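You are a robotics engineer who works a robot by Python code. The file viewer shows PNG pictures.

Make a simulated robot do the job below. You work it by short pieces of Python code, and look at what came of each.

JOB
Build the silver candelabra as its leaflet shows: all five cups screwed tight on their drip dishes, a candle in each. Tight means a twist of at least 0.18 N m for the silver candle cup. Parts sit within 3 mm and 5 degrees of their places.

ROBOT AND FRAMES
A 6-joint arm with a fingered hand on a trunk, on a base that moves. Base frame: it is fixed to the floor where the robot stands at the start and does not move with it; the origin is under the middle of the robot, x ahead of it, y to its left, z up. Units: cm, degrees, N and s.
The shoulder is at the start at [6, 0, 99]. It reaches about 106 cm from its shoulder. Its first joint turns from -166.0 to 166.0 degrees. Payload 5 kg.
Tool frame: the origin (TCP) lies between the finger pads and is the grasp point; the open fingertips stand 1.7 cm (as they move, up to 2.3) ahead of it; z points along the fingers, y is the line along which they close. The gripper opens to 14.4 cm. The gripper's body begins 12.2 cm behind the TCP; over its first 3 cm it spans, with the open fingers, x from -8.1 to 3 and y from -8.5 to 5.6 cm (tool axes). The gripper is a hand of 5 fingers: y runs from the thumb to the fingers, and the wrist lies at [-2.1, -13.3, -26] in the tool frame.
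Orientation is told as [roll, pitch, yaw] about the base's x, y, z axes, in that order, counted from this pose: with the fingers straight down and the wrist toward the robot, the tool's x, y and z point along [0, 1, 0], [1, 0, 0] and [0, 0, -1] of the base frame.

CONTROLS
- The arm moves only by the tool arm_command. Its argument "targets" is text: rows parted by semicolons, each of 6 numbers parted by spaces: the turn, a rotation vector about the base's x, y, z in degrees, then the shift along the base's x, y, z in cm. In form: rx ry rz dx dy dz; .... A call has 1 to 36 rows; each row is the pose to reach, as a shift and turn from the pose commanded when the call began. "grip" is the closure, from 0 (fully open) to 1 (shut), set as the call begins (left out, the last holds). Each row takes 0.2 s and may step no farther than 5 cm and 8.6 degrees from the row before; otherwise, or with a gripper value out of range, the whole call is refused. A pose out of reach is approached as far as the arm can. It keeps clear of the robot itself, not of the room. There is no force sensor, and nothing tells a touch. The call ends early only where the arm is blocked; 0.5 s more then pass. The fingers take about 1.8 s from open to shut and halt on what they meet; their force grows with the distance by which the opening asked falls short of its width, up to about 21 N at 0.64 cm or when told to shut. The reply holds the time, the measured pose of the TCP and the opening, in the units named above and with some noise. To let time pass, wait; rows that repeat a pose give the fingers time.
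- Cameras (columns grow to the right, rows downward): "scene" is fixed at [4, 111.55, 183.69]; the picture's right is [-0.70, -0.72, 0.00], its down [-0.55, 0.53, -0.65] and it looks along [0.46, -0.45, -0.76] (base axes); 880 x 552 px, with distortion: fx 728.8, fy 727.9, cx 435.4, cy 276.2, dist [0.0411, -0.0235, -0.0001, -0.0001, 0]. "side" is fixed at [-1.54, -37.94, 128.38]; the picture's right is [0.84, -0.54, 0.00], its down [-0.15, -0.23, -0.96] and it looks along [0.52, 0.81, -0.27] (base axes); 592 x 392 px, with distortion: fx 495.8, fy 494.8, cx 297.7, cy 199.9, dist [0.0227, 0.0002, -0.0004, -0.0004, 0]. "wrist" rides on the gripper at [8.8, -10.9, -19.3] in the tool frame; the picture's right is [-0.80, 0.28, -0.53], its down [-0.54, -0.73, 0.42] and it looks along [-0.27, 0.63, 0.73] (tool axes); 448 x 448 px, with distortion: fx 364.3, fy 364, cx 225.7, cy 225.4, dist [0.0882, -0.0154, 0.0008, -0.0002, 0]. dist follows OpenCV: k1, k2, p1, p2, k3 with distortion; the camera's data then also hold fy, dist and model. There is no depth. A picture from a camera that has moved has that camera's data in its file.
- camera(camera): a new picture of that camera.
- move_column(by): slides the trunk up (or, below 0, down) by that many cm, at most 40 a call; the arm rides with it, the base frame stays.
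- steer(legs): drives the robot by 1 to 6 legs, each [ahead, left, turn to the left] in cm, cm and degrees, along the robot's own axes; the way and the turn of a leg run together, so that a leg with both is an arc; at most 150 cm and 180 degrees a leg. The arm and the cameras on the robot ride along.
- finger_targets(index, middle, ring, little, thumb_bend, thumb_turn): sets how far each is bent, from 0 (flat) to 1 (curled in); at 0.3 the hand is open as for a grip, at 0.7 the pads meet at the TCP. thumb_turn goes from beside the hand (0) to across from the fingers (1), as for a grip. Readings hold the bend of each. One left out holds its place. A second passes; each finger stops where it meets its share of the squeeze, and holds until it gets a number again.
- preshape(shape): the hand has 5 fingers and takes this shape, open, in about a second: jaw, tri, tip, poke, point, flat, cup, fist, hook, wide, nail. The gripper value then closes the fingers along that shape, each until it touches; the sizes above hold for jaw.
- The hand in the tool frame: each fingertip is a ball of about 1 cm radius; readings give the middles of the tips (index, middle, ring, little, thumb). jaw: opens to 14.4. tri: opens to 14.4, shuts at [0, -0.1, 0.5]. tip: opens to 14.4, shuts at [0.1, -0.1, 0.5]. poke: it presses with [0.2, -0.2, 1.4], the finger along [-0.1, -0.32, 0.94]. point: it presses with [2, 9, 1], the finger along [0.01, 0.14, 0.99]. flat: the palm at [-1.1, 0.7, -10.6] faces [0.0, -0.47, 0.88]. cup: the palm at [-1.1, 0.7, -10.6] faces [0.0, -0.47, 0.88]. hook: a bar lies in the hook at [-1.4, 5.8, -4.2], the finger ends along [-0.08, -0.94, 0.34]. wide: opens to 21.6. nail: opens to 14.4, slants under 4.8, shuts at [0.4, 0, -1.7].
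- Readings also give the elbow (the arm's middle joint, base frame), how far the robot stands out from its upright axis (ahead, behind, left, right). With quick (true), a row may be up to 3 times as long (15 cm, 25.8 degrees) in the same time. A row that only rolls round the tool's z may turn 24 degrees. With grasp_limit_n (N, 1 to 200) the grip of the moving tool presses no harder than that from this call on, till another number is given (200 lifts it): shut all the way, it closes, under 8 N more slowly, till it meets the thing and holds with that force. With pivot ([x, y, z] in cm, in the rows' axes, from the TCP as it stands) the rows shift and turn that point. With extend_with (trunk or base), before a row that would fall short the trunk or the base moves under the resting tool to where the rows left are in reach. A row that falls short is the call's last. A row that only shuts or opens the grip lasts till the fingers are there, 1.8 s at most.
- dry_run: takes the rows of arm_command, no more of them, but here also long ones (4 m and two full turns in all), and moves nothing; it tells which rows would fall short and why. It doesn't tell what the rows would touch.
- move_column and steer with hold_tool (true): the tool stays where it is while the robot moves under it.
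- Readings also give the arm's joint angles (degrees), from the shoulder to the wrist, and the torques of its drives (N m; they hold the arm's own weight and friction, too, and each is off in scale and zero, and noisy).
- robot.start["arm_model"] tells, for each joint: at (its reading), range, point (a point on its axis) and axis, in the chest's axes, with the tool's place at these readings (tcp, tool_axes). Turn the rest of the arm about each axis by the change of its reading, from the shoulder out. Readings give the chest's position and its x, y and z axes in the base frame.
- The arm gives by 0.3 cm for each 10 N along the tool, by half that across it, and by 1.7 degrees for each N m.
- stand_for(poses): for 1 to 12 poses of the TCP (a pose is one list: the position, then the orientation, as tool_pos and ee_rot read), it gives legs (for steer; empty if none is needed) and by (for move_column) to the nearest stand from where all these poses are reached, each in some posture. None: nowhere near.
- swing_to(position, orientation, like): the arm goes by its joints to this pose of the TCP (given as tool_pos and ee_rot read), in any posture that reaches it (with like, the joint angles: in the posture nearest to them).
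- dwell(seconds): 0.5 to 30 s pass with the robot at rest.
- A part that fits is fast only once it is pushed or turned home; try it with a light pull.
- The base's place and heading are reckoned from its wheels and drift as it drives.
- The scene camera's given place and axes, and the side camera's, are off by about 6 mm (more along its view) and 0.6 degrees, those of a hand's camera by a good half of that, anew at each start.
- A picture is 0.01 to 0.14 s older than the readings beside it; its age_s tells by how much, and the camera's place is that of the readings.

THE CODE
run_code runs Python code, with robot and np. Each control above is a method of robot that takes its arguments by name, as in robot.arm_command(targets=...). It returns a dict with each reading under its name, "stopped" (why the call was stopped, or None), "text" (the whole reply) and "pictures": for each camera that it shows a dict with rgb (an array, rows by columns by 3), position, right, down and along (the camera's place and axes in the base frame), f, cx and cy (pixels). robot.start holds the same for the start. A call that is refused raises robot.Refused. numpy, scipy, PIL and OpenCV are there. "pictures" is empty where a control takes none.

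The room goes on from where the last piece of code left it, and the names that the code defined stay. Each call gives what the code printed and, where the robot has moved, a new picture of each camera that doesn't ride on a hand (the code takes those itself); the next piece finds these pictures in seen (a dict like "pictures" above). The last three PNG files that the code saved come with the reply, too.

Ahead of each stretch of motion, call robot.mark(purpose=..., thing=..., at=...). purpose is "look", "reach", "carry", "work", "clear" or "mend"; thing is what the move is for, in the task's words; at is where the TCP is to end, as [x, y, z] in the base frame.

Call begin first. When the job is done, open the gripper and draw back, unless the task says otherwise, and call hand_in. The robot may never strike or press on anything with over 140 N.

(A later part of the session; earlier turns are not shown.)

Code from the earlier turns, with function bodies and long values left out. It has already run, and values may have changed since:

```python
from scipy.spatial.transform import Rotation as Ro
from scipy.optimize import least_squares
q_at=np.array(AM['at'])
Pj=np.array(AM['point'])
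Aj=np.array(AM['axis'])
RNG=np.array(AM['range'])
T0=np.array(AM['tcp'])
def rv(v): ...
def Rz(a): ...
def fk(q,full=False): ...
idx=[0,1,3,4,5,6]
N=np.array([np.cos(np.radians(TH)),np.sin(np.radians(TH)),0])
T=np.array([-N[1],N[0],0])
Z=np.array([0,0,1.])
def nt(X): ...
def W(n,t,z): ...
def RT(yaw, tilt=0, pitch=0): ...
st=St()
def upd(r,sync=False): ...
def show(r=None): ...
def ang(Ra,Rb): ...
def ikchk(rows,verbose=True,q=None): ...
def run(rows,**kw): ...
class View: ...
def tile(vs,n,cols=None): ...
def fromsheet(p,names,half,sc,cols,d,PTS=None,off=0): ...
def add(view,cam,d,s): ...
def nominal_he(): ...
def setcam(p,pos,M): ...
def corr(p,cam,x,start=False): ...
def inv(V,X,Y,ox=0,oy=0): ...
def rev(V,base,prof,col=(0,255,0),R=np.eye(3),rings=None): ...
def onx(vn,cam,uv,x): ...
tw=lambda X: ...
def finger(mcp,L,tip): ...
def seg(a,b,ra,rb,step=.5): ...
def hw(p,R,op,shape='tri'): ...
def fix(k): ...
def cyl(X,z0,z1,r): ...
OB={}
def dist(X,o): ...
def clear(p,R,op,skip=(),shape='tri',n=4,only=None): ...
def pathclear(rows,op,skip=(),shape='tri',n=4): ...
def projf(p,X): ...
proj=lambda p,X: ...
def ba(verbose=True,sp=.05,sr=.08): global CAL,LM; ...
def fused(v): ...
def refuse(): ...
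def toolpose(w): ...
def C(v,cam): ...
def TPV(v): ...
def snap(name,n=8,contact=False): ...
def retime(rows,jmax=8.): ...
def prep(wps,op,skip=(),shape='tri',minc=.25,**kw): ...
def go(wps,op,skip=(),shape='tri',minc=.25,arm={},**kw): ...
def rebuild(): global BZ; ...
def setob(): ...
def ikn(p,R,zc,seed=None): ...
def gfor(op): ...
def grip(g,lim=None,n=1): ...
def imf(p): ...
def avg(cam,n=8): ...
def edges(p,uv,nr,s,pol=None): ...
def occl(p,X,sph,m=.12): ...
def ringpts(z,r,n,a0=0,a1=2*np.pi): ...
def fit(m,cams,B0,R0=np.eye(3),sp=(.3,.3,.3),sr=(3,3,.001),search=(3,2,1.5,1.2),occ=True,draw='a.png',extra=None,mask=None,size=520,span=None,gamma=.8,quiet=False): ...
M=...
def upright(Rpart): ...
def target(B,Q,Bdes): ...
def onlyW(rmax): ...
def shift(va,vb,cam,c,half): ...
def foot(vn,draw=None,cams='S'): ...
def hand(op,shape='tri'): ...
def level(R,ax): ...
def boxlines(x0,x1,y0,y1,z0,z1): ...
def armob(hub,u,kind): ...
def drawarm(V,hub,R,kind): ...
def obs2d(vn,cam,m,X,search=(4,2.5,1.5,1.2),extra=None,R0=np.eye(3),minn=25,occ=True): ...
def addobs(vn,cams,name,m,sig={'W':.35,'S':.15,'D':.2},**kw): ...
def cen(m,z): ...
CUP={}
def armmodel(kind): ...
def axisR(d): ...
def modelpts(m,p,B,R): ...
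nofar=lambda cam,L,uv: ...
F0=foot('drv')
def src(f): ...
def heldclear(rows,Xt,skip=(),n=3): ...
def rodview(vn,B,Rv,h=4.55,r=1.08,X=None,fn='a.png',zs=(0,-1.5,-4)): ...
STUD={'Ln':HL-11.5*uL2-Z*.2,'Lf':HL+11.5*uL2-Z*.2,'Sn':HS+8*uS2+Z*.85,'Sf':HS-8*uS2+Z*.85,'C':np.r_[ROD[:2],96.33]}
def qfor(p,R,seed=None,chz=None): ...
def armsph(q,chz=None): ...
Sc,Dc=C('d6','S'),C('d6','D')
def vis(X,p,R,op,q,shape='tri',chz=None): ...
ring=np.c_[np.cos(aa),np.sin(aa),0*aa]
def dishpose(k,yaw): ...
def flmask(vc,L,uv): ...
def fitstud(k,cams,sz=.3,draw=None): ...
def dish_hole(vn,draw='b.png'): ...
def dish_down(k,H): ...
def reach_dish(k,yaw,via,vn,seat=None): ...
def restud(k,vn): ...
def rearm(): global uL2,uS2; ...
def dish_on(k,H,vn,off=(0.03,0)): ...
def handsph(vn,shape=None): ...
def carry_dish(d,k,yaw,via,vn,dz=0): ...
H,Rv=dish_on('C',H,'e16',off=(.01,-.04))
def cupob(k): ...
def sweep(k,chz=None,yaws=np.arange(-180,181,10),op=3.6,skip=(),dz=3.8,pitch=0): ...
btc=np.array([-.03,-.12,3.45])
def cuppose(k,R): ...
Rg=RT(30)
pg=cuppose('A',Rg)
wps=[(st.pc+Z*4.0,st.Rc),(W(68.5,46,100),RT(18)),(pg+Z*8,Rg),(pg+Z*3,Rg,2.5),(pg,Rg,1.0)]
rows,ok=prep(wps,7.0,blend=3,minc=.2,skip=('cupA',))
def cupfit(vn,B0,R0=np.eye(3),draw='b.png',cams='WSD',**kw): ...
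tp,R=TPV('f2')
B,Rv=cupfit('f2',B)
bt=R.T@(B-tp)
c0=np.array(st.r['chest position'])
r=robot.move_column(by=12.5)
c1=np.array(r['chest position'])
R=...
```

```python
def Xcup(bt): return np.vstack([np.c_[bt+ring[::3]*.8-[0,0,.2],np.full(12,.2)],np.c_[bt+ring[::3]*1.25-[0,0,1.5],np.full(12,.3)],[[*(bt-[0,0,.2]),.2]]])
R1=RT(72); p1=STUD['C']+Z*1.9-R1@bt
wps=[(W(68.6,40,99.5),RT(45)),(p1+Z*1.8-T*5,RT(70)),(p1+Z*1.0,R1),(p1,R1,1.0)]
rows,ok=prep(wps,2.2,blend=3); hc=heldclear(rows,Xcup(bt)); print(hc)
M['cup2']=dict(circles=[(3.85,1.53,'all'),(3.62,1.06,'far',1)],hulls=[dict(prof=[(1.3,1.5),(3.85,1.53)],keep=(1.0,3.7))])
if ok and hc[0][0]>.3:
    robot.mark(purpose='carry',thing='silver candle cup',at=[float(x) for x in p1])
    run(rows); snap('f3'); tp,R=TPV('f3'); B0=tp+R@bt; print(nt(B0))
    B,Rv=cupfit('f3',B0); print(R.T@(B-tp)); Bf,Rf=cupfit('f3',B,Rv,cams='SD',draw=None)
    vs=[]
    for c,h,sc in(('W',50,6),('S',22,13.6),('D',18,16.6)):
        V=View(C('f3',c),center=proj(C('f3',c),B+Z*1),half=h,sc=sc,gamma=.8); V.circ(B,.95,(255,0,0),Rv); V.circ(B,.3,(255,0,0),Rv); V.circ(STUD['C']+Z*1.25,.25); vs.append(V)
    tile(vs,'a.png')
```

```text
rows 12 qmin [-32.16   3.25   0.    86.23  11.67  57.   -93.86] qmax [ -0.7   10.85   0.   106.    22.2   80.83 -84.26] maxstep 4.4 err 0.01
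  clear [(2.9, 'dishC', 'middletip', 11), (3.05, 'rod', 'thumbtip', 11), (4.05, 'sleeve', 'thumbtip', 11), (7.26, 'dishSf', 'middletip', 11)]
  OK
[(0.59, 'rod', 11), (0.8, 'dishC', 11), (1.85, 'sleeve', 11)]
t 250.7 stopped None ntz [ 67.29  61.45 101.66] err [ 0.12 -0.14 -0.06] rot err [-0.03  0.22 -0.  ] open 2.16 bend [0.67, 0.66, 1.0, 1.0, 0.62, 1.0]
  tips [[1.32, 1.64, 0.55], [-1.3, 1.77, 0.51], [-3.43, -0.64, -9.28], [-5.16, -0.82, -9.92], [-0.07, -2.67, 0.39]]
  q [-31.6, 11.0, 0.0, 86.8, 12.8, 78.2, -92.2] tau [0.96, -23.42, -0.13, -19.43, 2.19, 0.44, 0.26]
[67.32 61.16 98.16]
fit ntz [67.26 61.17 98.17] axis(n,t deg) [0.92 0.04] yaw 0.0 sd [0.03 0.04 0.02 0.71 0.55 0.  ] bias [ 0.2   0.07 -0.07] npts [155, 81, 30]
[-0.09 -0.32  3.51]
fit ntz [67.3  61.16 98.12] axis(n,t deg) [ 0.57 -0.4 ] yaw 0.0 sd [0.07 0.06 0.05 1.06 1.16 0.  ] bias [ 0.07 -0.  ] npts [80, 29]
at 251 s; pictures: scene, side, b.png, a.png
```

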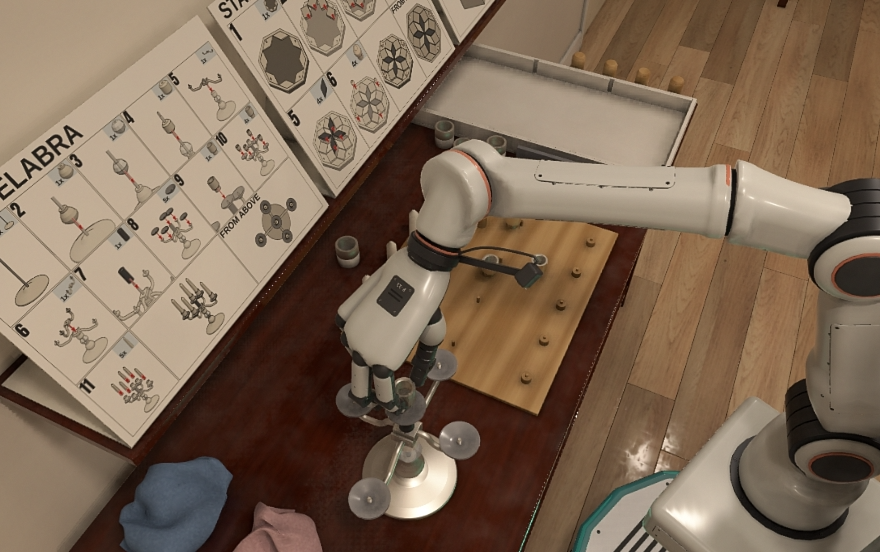

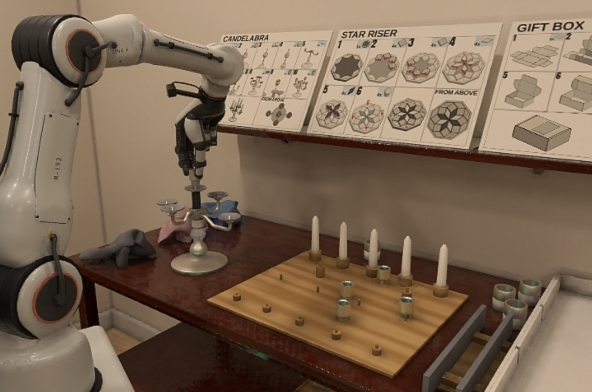

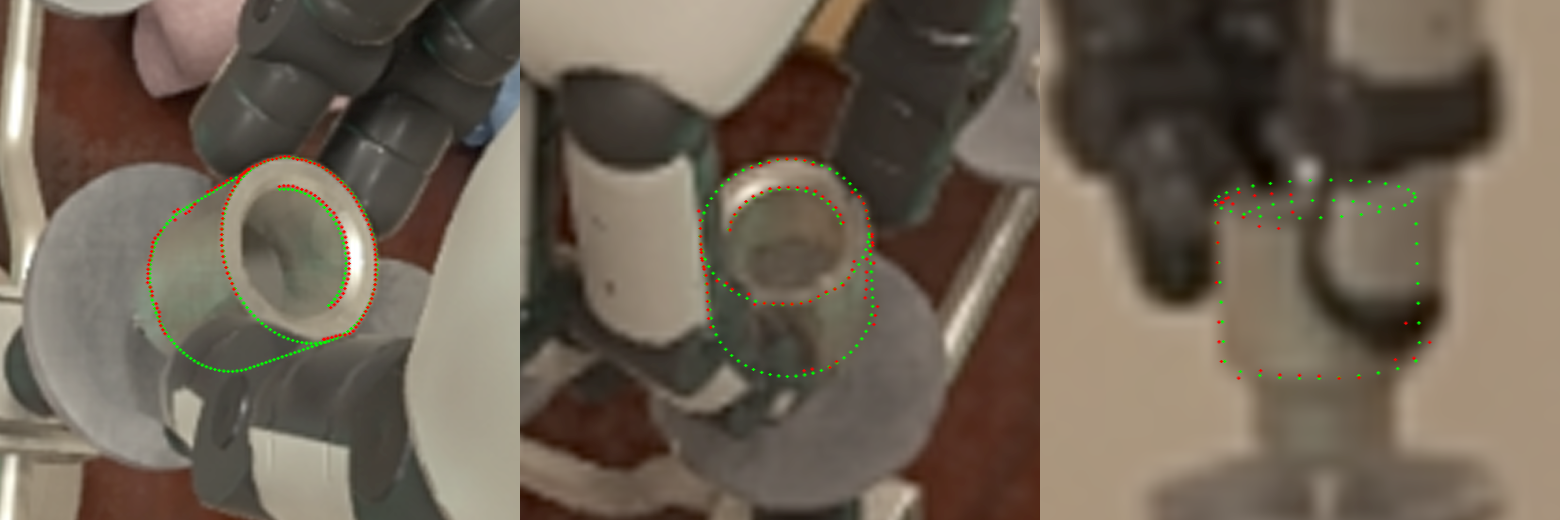

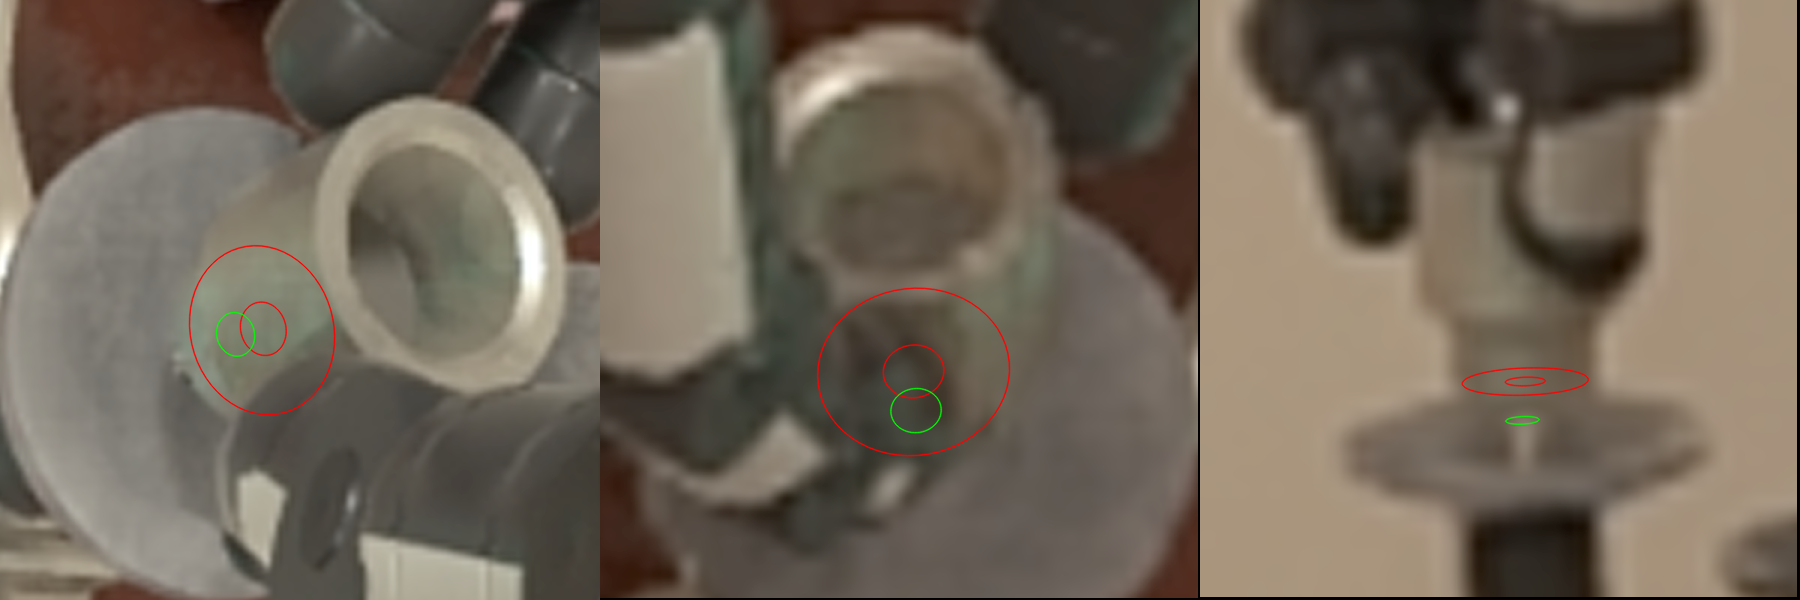

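```python
def frames(q):
    R=np.eye(3);t=np.zeros(3);F=[]
    for i in range(7):
        if i==2: continue
        a=R@(Aj[i]/np.linalg.norm(Aj[i])); o=R@Pj[i]+t
        Ri=rv(Aj[i]/np.linalg.norm(Aj[i])*(q[i]-q_at[i])); t=R@(Pj[i]-Ri@Pj[i])+t; R=R@Ri
        F.append((a,o/100,R.copy()))
    return F,(R@T0+t)/100
def greg(q,j):
    F,_=frames(q); a=F[j][0]; u=np.cross(a,-Z)*-1; f=[1.]
    for k in range(j,6): f+=list(np.cross(Z,a)@F[k][2])
    return np.array(f)
LG=[l for l in st.log if 'joint torques' in l]; print(len(LG))
Qs=np.array([l['joint angles'] for l in LG],float); Ts=np.array([l['joint torques'] for l in LG],float)[:,idx]
GM=[]
for j in range(6):
    A=np.array([greg(q,j) for q in Qs]); y=Ts[:,j]
    so=least_squares(lambda x:np.r_[A@x-y,x*.002],np.zeros(A.shape[1]),loss='soft_l1',f_scale=[.3,.4,.3,.08,.08,.03][j]); GM.append(so.x); r_=A@so.x-y
    print(j,'rms',r_.std().round(3),'mad',(1.48*np.median(np.abs(r_))).round(3))
def jac(q,X=None):
    F,p=frames(q); X=p if X is None else X
    return np.array([np.r_[np.cross(a,X-o),a] for a,o,_ in F])
def wrench(rs,quiet=False):
    """force and moment that the hand puts on the part, at the TCP, table axes"""
    q=np.mean([r['joint angles'] for r in rs],0); t=np.mean([r['joint torques'] for r in rs],0)[idx]
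    d=t-np.array([greg(q,j)@GM[j] for j in range(6)]); J=jac(q)
    sg=np.array([.3,.4,.3,.07,.07,.025])/np.sqrt(min(len(rs),4)); pr=np.array([5,5,15,.08,.08,.5])
    A=np.vstack([J/sg[:,None],np.diag(1/pr)]); w=np.linalg.lstsq(A,np.r_[d/sg,np.zeros(6)],rcond=None)[0]; sd=np.sqrt(np.diag(np.linalg.inv(A.T@A)))
    if not quiet: print('  dtau',np.round(d,2),'F',np.round(nt(w[:3]),1),'M',np.round(nt(w[3:]),2),'sdFz,Mz',sd[2].round(1),sd[5].round(3))
    return w
r=robot.camera(camera='side'); print(r.keys())
wrench([st.r])
```

```text
102
0 rms 0.418 mad 0.348
1 rms 0.468 mad 0.403
2 rms 0.357 mad 0.273
3 rms 0.127 mad 0.077
4 rms 0.116 mad 0.097
5 rms 0.038 mad 0.045
dict_keys(['stopped', 'text', 'taken', 'pictures'])
  dtau [ 0.3  -0.03 -0.14  0.07 -0.06 -0.05] F [ 0.4 -0.   0.3] M [0.03 0.01 0.06] sdFz,Mz 0.5 0.053
at 251 s; pictures: none, as the robot has not moved
```

```python
Bh=.6*B+.4*Bf; Q=rv(Ro.from_matrix(upright(Rv)).as_rotvec(degrees=True)*.7)
e=st.p-st.pc; e[2]=0
X=STUD['C']+.5*e
pa,Ra=target(Bh,Q,np.r_[X[:2],97.85]); pb,_=target(Bh,Q,np.r_[X[:2],97.15])
robot.mark(purpose='carry',thing='silver candle cup',at=[float(x) for x in pb])
tp0,R0_=TPV('f3'); bt=R0_.T@(Bh-tp0); Rin=R0_.T@Rv
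go([(pa,Ra),(pb,Ra,.2)],2.2,blend=.1,v=.25,w=1.5,acc=.5,minc=0); wrench([st.r])
snap('f4'); tp,R=TPV('f4'); B0=tp+R@bt; print(nt(B0))
B,Rv=cupfit('f4',B0,R@Rin); print(R.T@(B-tp))
```

```text
rows 5 qmin [-32.1   10.33   0.    86.8   12.8   75.36 -92.2 ] qmax [-31.6   11.     0.    89.11  13.98  78.2  -91.87] maxstep 1.6 err 0.0
  clear [(1.89, 'dishC', 'indextip', 4), (2.15, 'rod', 'thumbtip', 4), (3.06, 'sleeve', 'thumbtip', 4), (6.39, 'dishSf', 'middletip', 4)]
  OK
t 252.2 stopped None ntz [ 67.25  61.49 100.87] err [ 0.11 -0.1   0.15] rot err [0.13 0.49 0.1 ] open 2.17 bend [0.67, 0.66, 1.0, 1.0, 0.62, 1.0]
  tips [[1.17, 1.61, 0.53], [-1.3, 1.77, 0.51], [-3.43, -0.64, -9.28], [-5.16, -0.82, -9.92], [-0.07, -2.67, 0.39]]
  q [-31.7, 10.6, 0.0, 88.5, 13.9, 76.4, -92.5] tau [0.18, -20.09, -0.07, -17.62, 1.53, 0.3, 0.28]
  dtau [-0.48  3.14  1.68 -0.58 -0.19 -0.03] F [ 0.5  0.6 -4.9] M [-0.05  0.01 -0.04] sdFz,Mz 0.5 0.054
[67.19 61.22 97.33]
fit ntz [67.14 61.22 97.46] axis(n,t deg) [ 0.3  -0.14] yaw -0.0 sd [0.02 0.04 0.02 0.6  0.36 0.  ] bias [0.18 0.12 0.02] npts [170, 85, 33]
[-0.06 -0.34  3.4 ]
at 252 s; pictures: scene, side, b.png
```

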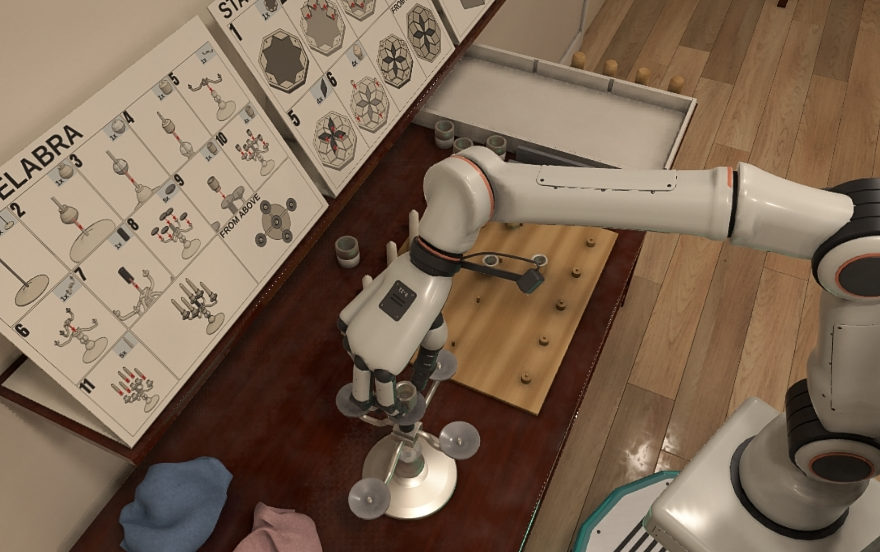

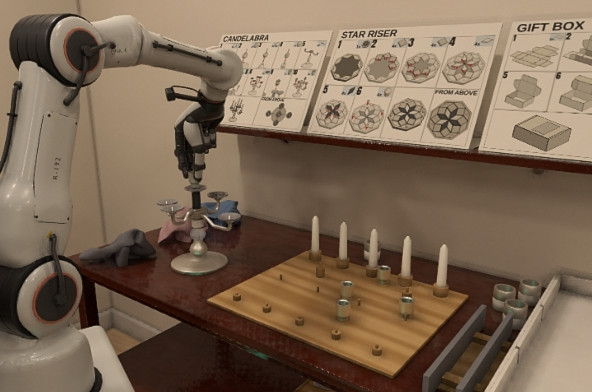

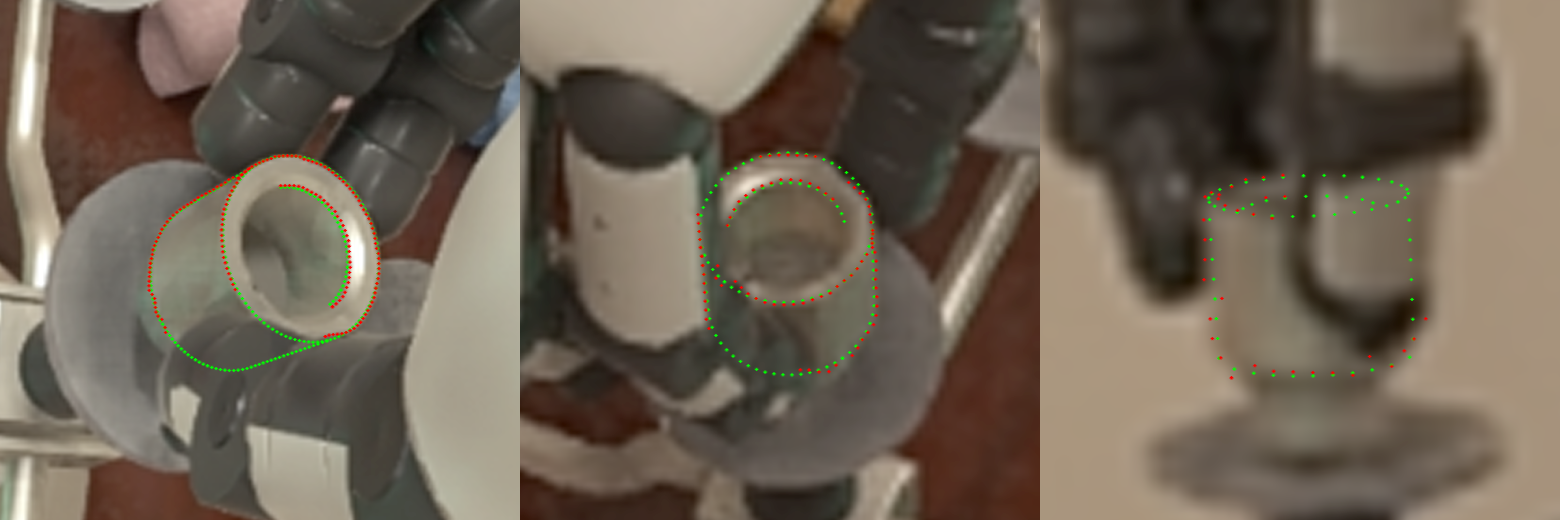

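```python
def yawof(R): y=R[:,1]; return np.degrees(np.arctan2(y@T,y@N))
def turnrows(P,da,dz=0,w=8.3,dP=None,ramp=(.35,.7),start=None):
    p0,R0=start if start is not None else (st.pc,st.Rc)
    n=1
    while True:
        s=np.ones(n); k=min(len(ramp),n//2)
        s[:k]=ramp[:k]; 
        if k: s[-k:]=ramp[:k][::-1]
        if abs(da)/s.sum()<=w: break
        n+=1
    u=np.cumsum(s)/s.sum(); dP=np.zeros(3) if dP is None else dP
    return [(P+Rz(da*x)@(p0-P)+(Z*dz+dP)*x,Rz(da*x)@R0) for x in u]
def chk(rows,op,skip=(),minc=.1,jmax=19):
    Q=ikchk(rows); cl=pathclear(rows,op,skip,n=3); print('  clear',cl)
    ok=np.abs(np.diff(Q,axis=0)).max()<jmax and np.abs(Q[:,5]).min()>15 and (Q[:,idx]>RNG[idx,0]+2).all() and (Q[:,idx]<RNG[idx,1]-2).all() and cl[0][0]>=minc
    ok=ok and np.linalg.norm(fk(Q[-1])[0]-Rz(st.r['robot x, y, heading'][2]).T@(rows[-1][0]-np.array(st.r['chest position'])))<.2
    if not ok: raise RuntimeError('guard')
    return rows
P=st.pc+st.Rc@np.array([-.07,-.33,3.42]); print(nt(P))
rows=chk(turnrows(P,-160,-.05),2.2)
robot.mark(purpose='work',thing='silver candle cup',at=[float(x) for x in rows[-1][0]])
r=run(rows); wrench([st.r]); print(r['text'][:300])
snap('f5'); tp,R=TPV('f5'); B0=tp+R@np.array([-.07,-.33,3.42]); print(nt(B0))
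B,Rv=cupfit('f5',B0); print(R.T@(B-tp)); print(nt(foot('f5')-F0))
```

```text
[67.14 61.26 97.3 ]
rows 22 qmin [-57.5   -0.55   0.    61.16 -85.51  48.22 -92.5 ] qmax [-31.7   30.65   0.   101.95  14.11 139.91  66.67] maxstep 15.3 err 0.01
  clear [(1.84, 'dishC', 'indextip', 19), (2.09, 'rod', 'thumbtip', 20), (3.0, 'sleeve', 'thumbtip', 19)]
t 257.8 stopped None ntz [ 67.34  60.83 100.64] err [ 0.08 -0.11 -0.03] rot err [ 0.13 -0.2  -0.  ] open 2.09 bend [0.66, 0.66, 1.0, 1.0, 0.61, 1.0]
  tips [[1.22, 1.61, 0.58], [-1.3, 1.77, 0.51], [-3.43, -0.64, -9.28], [-5.16, -0.82, -9.92], [-0.07, -2.67, 0.39]]
  q [-55.8, 29.8, 0.0, 62.1, -84.6, 138.8, 66.1] tau [2.26, -28.64, -0.08, -16.37, -2.37, -0.53, 0.31]
  dtau [ 1.72  0.61  1.39 -0.46 -0.05 -0.  ] F [-0.6 -3.6 -1.7] M [-0.   -0.01  0.01] sdFz,Mz 0.5 0.05
time: 257.8
tool_pos: [42.89, 79.97, 100.64]
ee_rot: [-0.4, -0.1, -68.3]
opening: 2.09
shape: tri
bend: [0.66, 0.66, 1.0, 1.0, 0.61, 1.0]
fingertips: [[1.22, 1.61, 0.58], [-1.3, 1.77, 0.51], [-3.43, -0.64, -9.28], [-5.16, -0.82, -9.92], [-0.07, -2.67, 0.39]]
joint angles: [-55.8, 29.8, 0.0, 62.1, -8
[67.19 61.2  97.22]
fit ntz [67.28 61.28 97.03] axis(n,t deg) [-2.49 -1.89] yaw -0.0 sd [0.03 0.04 0.03 0.62 0.43 0.  ] bias [ 0.31  0.05 -0.08] npts [168, 18, 36]
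[ 0.02 -0.4   3.61]
fit ntz [67.21 61.21 77.  ] axis(n,t deg) [ 0. -0.] yaw -0.0 sd [0.01 0.02 0.   0.   0.   0.  ] bias [-0.41] npts [106]
[-0.   -0.05 -0.  ]
at 258 s; pictures: scene, side, b.png
```

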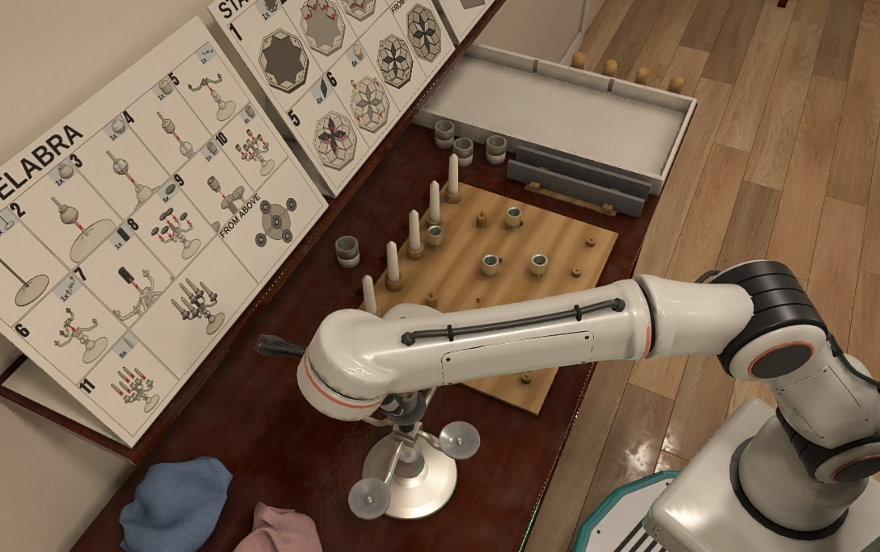

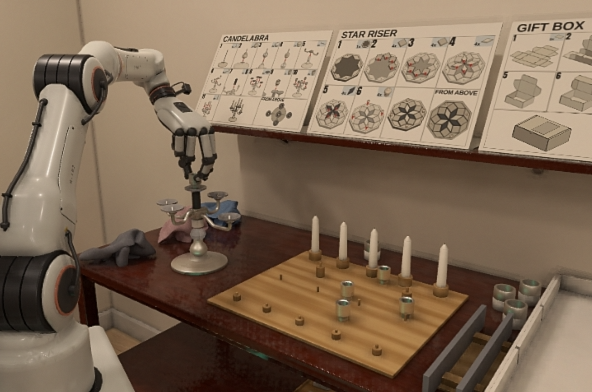

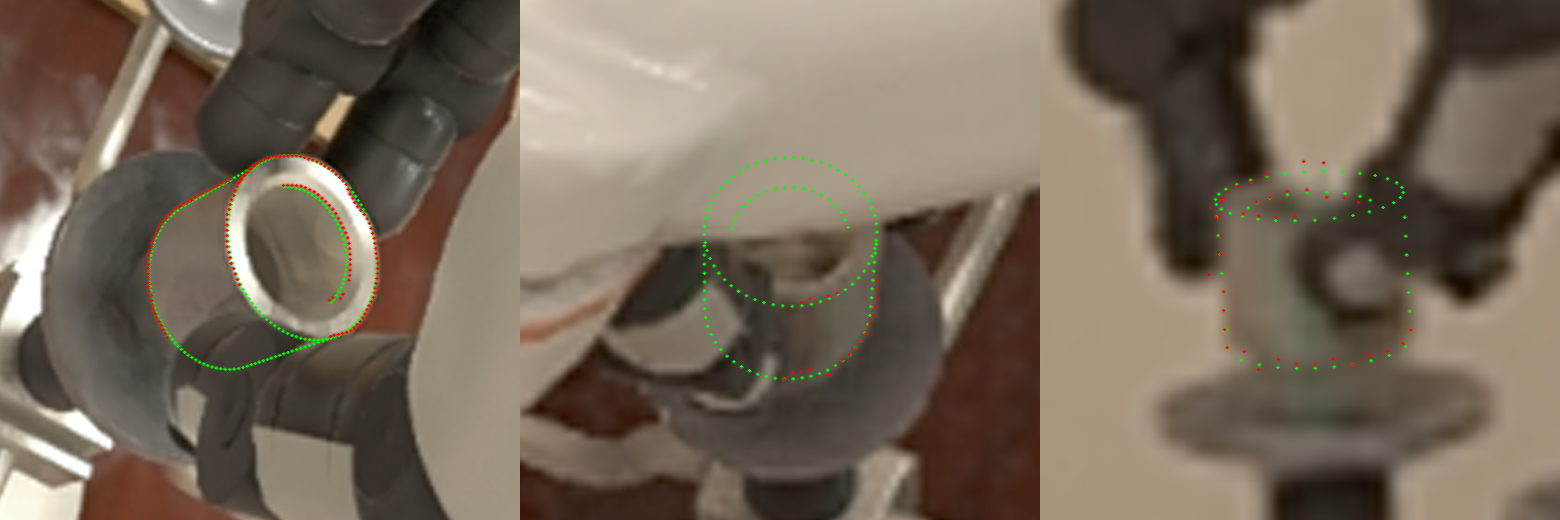

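```python
def zview(vns,k='C',cam='D',fn='a.png',h=20,sc=12):
    vs=[]
    for vn in vns:
        X=STUD[k]; V=View(C(vn,cam),center=proj(C(vn,cam),X+Z*2.3),half=h,sc=sc,gamma=.9)
        for z in np.arange(0,5.6,.5): V.line(np.array([X+Z*z-Dc['right']*(2.2 if z%1==0 else 2.0),X+Z*z-Dc['right']*1.8]))
        vs.append(V)
    tile(vs,fn)
p_keep=st.pc.copy()
robot.mark(purpose='work',thing='silver candle cup',at=[float(x) for x in st.pc+Z*.2])
run([(st.pc+Z*.1+T*.04,st.Rc),(st.pc+Z*.22+T*.08,st.Rc)]); wrench([st.r]); snap('f6')
zview(['f3','f4','f5','f6'])
```

```text
t 258.7 stopped None ntz [ 67.28  60.87 100.91] err [ 0.02 -0.15  0.02] rot err [ 0.12 -0.   -0.2 ] open 2.01 bend [0.66, 0.66, 1.0, 1.0, 0.62, 1.0]
  tips [[1.19, 1.61, 0.62], [-1.34, 1.74, 0.57], [-3.43, -0.64, -9.28], [-5.16, -0.82, -9.92], [-0.07, -2.67, 0.39]]
  q [-55.8, 29.9, 0.0, 61.6, -85.2, 139.6, 65.4] tau [0.94, -27.96, 0.0, -17.14, -2.29, -0.46, 0.26]
  dtau [ 0.4   1.34  0.63 -0.39  0.04 -0.05] F [-0.7 -2.1 -1.1] M [-0.09 -0.02  0.05] sdFz,Mz 0.5 0.05
at 259 s; pictures: scene, side, a.png
```

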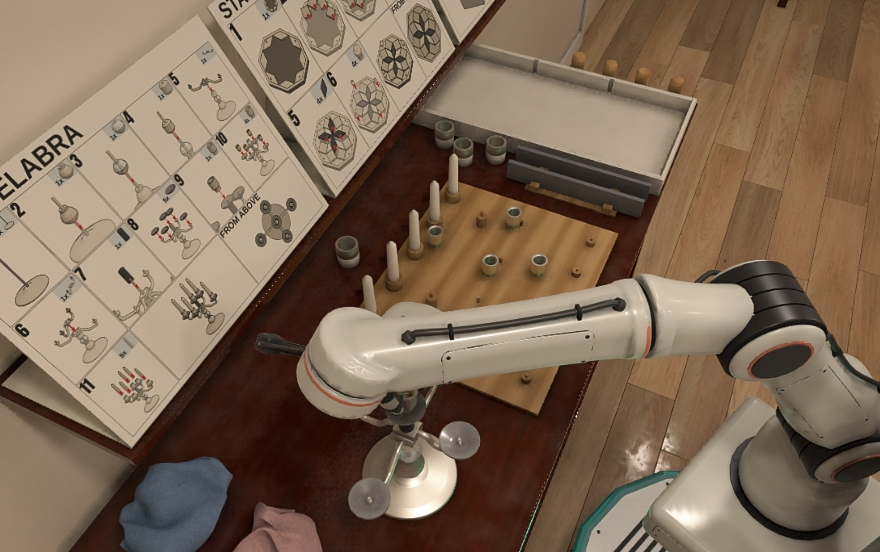

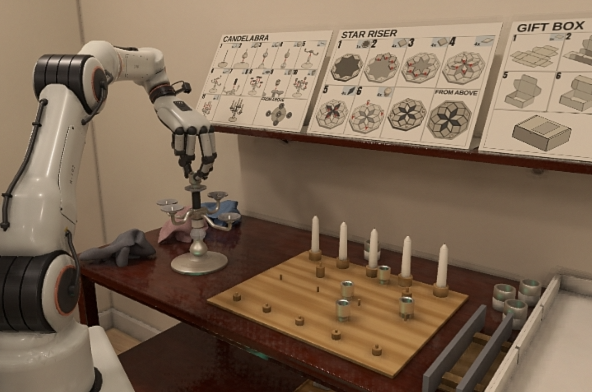

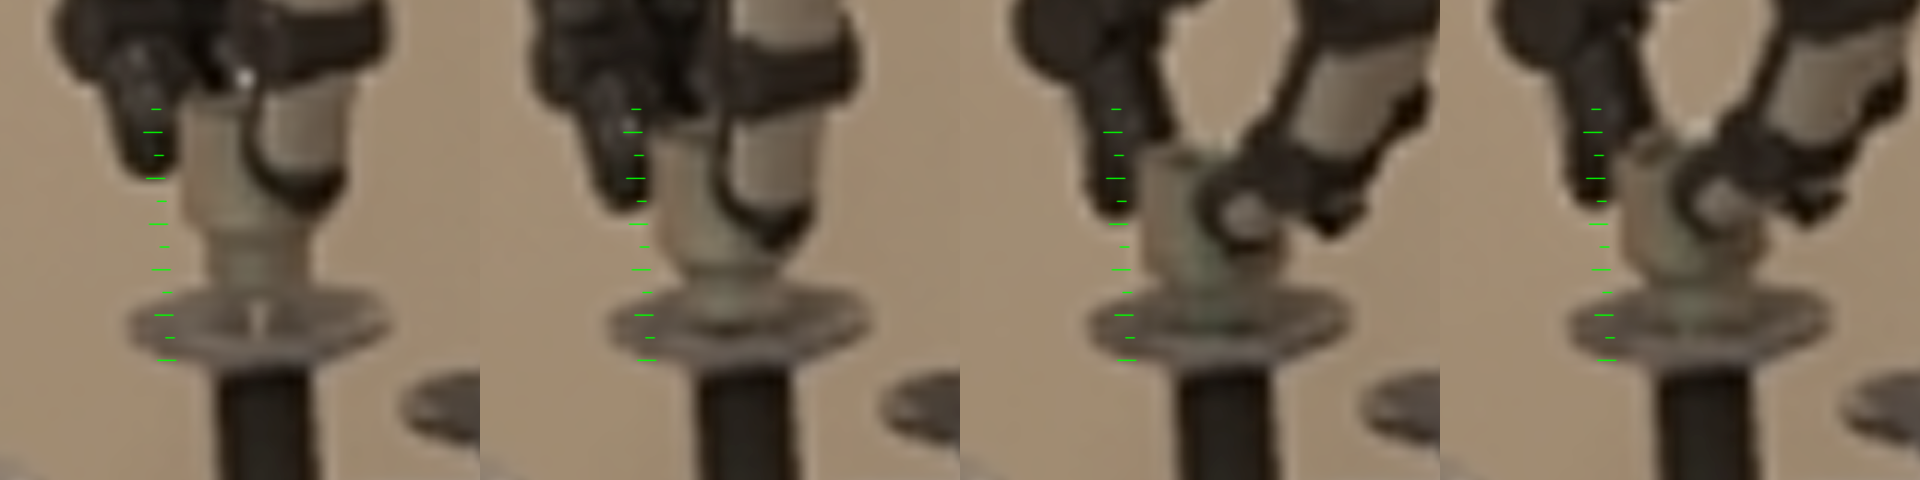

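```python
pb=st.pc-Z*.62
robot.mark(purpose='work',thing='silver candle cup',at=[float(x) for x in pb])
go([(pb,st.Rc)],2.2,v=.22,acc=.5,minc=0); wrench([st.r]); snap('f7'); tp,R=TPV('f7'); B0=tp+R@np.array([-.07,-.33,3.45]); print(nt(B0))
B,Rv=cupfit('f7',B0,cams='WD'); print(R.T@(B-tp))
zview(['f4','f5','f6','f7'])
```

```text
rows 3 qmin [-56.23  29.9    0.    61.18 -85.49 138.93  65.37] qmax [-55.8   30.65   0.    61.81 -84.67 139.9   66.41] maxstep 0.7 err 0.01
  clear [(1.44, 'dishC', 'indextip', 2), (1.8, 'rod', 'thumbtip', 2), (2.63, 'sleeve', 'thumbtip', 2), (6.4, 'dishSn', 'middletip', 2)]
  OK
t 259.8 stopped None ntz [ 67.44  60.86 100.43] err [ 0.18 -0.17  0.16] rot err [ 0.03 -0.2  -0.  ] open 2.16 bend [0.67, 0.67, 1.0, 1.0, 0.61, 1.0]
  tips [[1.15, 1.61, 0.54], [-1.3, 1.54, 0.38], [-3.43, -0.64, -9.28], [-5.16, -0.82, -9.92], [0.02, -2.72, 0.37]]
  q [-55.9, 30.1, 0.0, 62.1, -84.5, 138.5, 66.4] tau [1.35, -26.65, -0.12, -15.51, -2.1, -0.07, 0.16]
  dtau [ 0.81  2.68  2.23 -0.18  0.41 -0.15] F [-2.4 -3.9 -3.7] M [-0.11 -0.03  0.07] sdFz,Mz 0.5 0.05
[67.26 61.27 96.99]
fit ntz [67.27 61.31 96.92] axis(n,t deg) [0.07 0.83] yaw -0.0 sd [0.03 0.04 0.04 0.61 0.43 0.  ] bias [ 0.26 -0.04] npts [169, 29]
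[-0.06 -0.37  3.52]
at 260 s; pictures: scene, side, b.png, a.png
```

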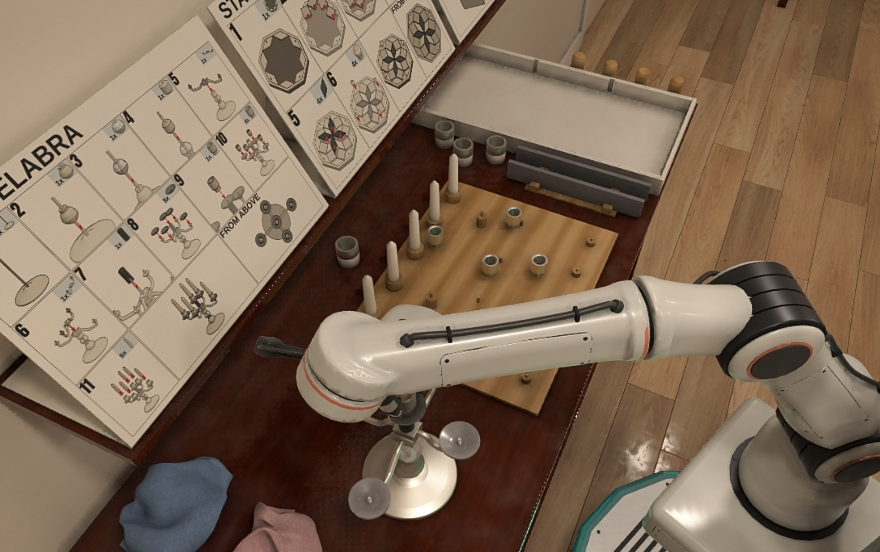

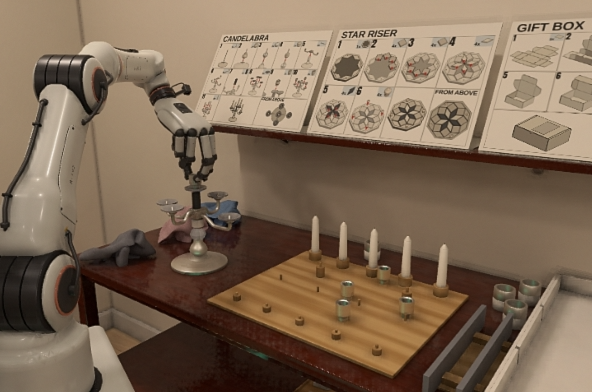

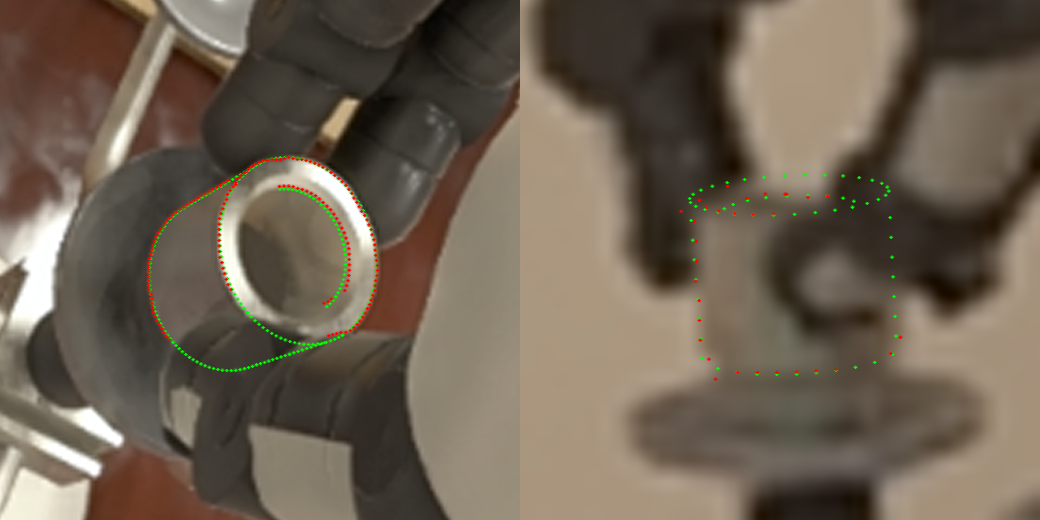

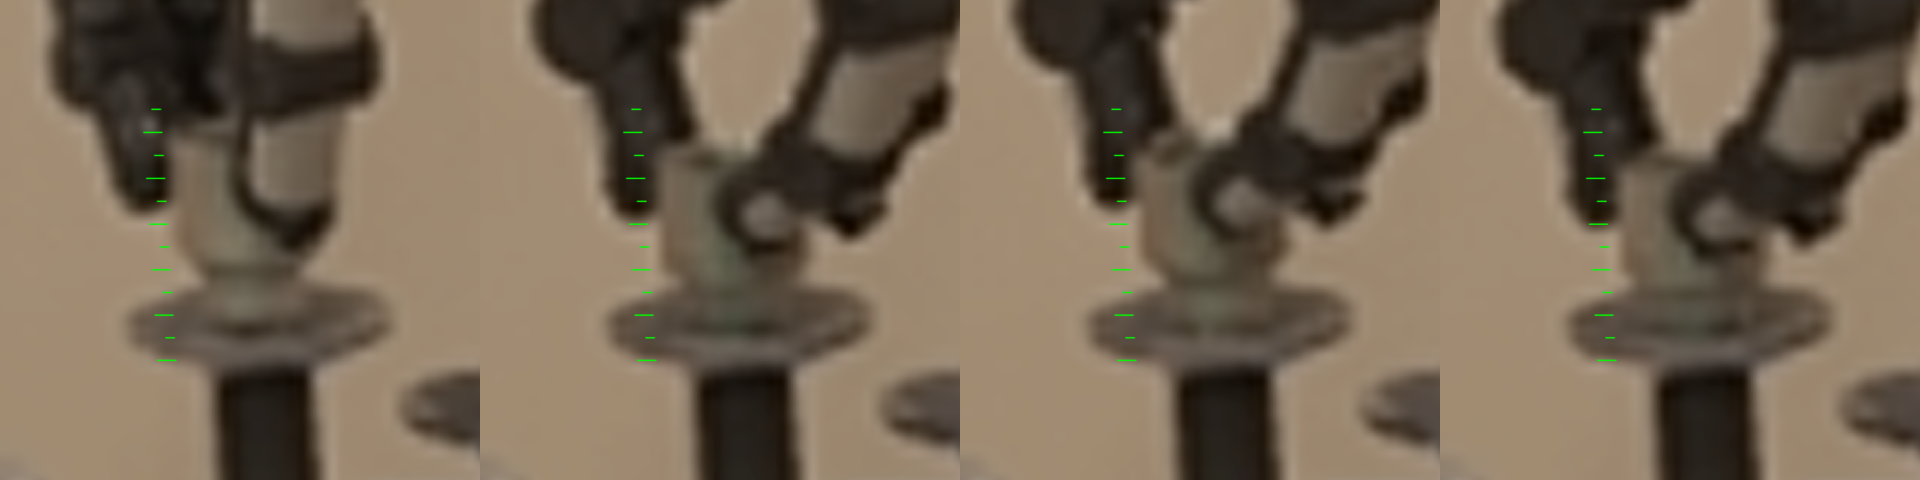

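```python
AX=W(67.23,61.27,0)
def back(yaw,AX,z,op=5.0,w=14,skip=(),pitch=0,tilt=0,off=(0,0,0),minc=.1):
    y0=yawof(st.Rc); da=(yaw-y0)
    Rt=RT(yaw,tilt,pitch); pt=np.r_[AX[:2],z]-Rt@np.array(off,float)
    Rs=RT(y0,tilt,pitch); ps=np.r_[AX[:2],z]-Rs@np.array(off,float)
    rows=[((st.pc+ps)/2,Rs),(ps,Rs)] if (np.linalg.norm(st.pc-ps)>.12 or ang(st.Rc,Rs)>.1) else [(ps+Z*.02,Rs)]
    rows+=turnrows(np.r_[AX[:2],z],da,0,w=w if pitch==0 and tilt==0 else 8.4,start=(ps,Rs),ramp=(.3,.65))
    chk(rows,op,skip,minc,jmax=32)
    return run(rows,grip=gfor(op))
robot.mark(purpose='work',thing='silver candle cup',at=[float(x) for x in np.r_[AX[:2],100.35]])
back(118,AX,100.35); snap('f8'); tp,R=TPV('f8'); print(nt(tp)); wrench([st.r])
B,Rv=cupfit('f8',np.r_[AX[:2],96.93]); print(R.T@(B-tp)); zview(['f7','f8'])
```

```text
rows 19 qmin [ -57.72   -0.69    0.     62.1   -84.5    47.88 -145.32] qmax [-30.71  30.22   0.   102.58  14.04 138.5   68.63] maxstep 26.5 err 0.01
  clear [(1.62, 'dishC', 'thumbtip', 0), (2.93, 'rod', 'thumbtip', 0), (3.32, 'sleeve', 'thumbtip', 0)]
t 264.1 stopped None ntz [ 67.24  61.03 100.26] err [ 0.01 -0.24 -0.09] rot err [-0.13 -0.18  0.1 ] open 5.02 bend [0.56, 0.57, 0.95, 0.96, 0.56, 1.0]
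  tips [[1.28, 3.44, 0.49], [-1.26, 3.53, 0.47], [-3.52, -1.03, -7.9], [-5.24, -1.23, -8.77], [0.05, -3.64, 0.42]]
  q [-31.7, 29.6, 0.0, 62.8, -5.8, 120.7, -145.9] tau [0.23, -28.88, -0.04, -17.53, 2.21, 1.98, 0.3]
[ 67.25  61.08 100.31]
  dtau [-0.46  0.33  0.25 -0.09 -0.07 -0.01] F [-0.2  0.3 -0.9] M [-0.04 -0.02  0.02] sdFz,Mz 0.5 0.057
fit ntz [67.36 61.36 96.85] axis(n,t deg) [ 0.08 -0.25] yaw 0.0 sd [0.02 0.04 0.05 0.38 0.35 0.  ] bias [ 0.53 -0.   -0.05] npts [226, 0, 54]
[-0.23  0.2   3.46]
at 264 s; pictures: scene, side, b.png, a.png
```

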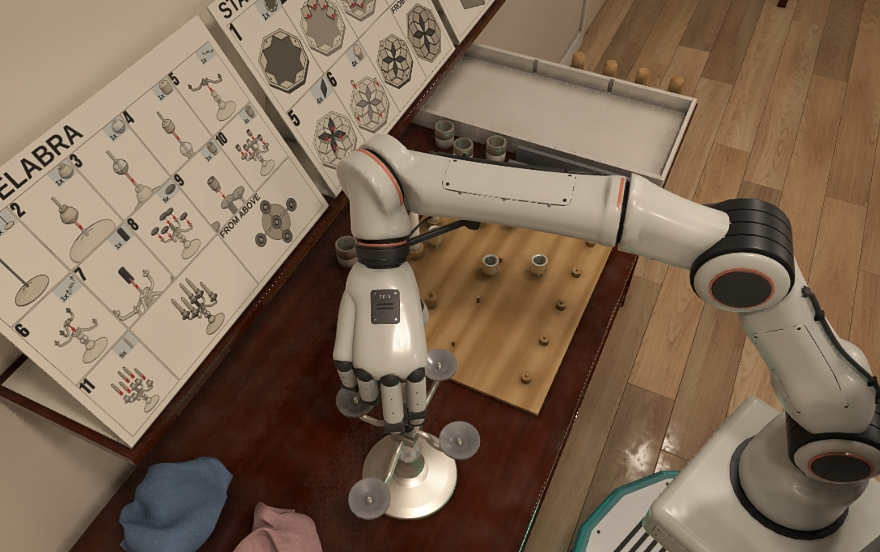

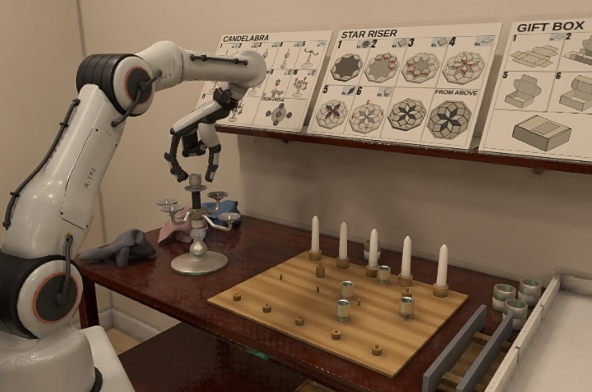

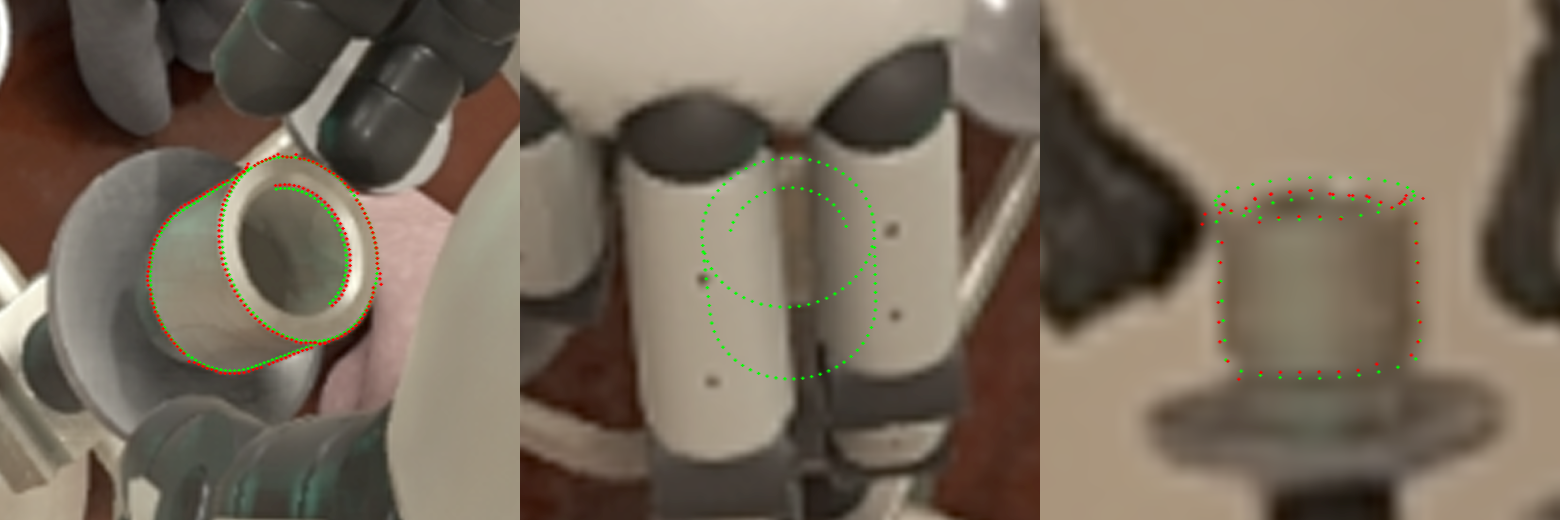

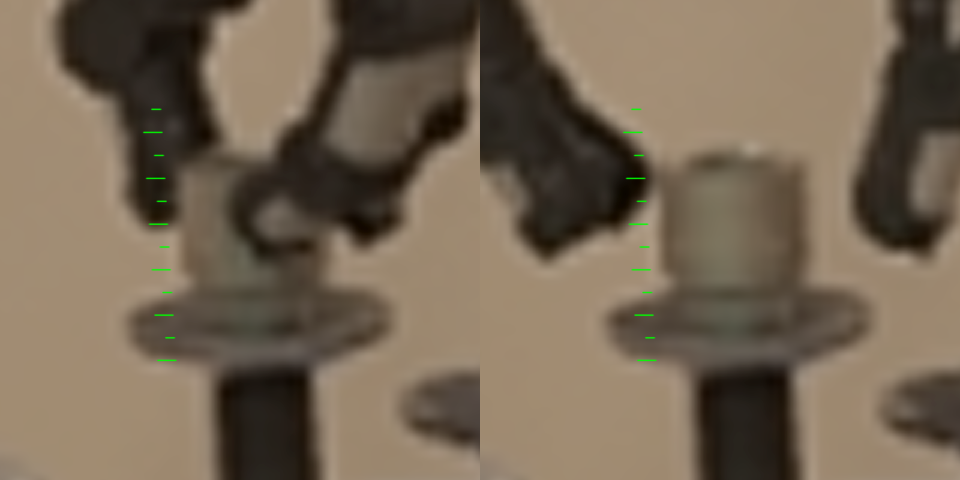

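```python
def dcup():
    t=np.array(st.r['fingertips']); y=.5*(t[4,1]+2.35)+.5*(t[:2,1].mean()-2.02); x=(t[0,0]+t[1,0])/2*.6+t[4,0]*.4
    return np.array([x,y,0])
robot.mark(purpose='work',thing='silver candle cup',at=[float(x) for x in st.pc])
p=st.pc+T*.2+N*.06
run([(p,st.Rc)],grip=1.0,grasp_limit_n=10)
if st.r['opening']>2.5: grip(1.0)
snap('f9'); tp,R=TPV('f9'); B,Rv=cupfit('f9',np.r_[AX[:2],96.88],cams='WD'); d=R.T@(B-tp); print(d,dcup()); wrench([st.r])
```

```text
t 264.7 stopped None ntz [ 67.32  61.21 100.19] err [ 0.03 -0.26 -0.16] rot err [-0.45  0.21  0.1 ] open 4.04 bend [0.59, 0.59, 0.95, 0.96, 0.59, 1.0]
  tips [[1.13, 2.97, 0.5], [-1.27, 3.01, 0.49], [-3.52, -1.03, -7.9], [-5.24, -1.23, -8.77], [0.16, -3.0, 0.33]]
  q [-31.9, 30.0, 0.0, 62.2, -6.0, 121.1, -145.5] tau [0.72, -29.15, 0.05, -17.09, 2.32, 1.95, 0.29]
t 265.5 stopped None ntz [ 67.3   61.24 100.21] err [ 0.01 -0.23 -0.14] rot err [-0.36  0.26  0.1 ] open 2.57 bend [0.64, 0.64, 0.95, 0.96, 0.61, 1.0]
  tips [[1.23, 2.05, 0.61], [-1.32, 2.02, 0.61], [-3.52, -1.03, -7.9], [-5.24, -1.23, -8.77], [-0.02, -2.6, 0.38]]
  q [-32.0, 30.0, 0.0, 62.2, -5.9, 121.1, -145.5] tau [0.82, -28.91, -0.19, -17.07, 1.95, 1.74, 0.31]
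fit ntz [67.46 61.31 96.83] axis(n,t deg) [ 0.28 -0.76] yaw 0.0 sd [0.03 0.04 0.05 0.44 0.5  0.  ] bias [0.42 0.02] npts [190, 47]
[-0.14 -0.03  3.46] [-0.04 -0.12  0.  ]
  dtau [ 0.13  0.44  0.71 -0.35 -0.31  0.  ] F [ 0.2 -0.4 -1.6] M [-0.03 -0.03 -0.04] sdFz,Mz 0.5 0.057
at 265 s; pictures: scene, side, b.png
```

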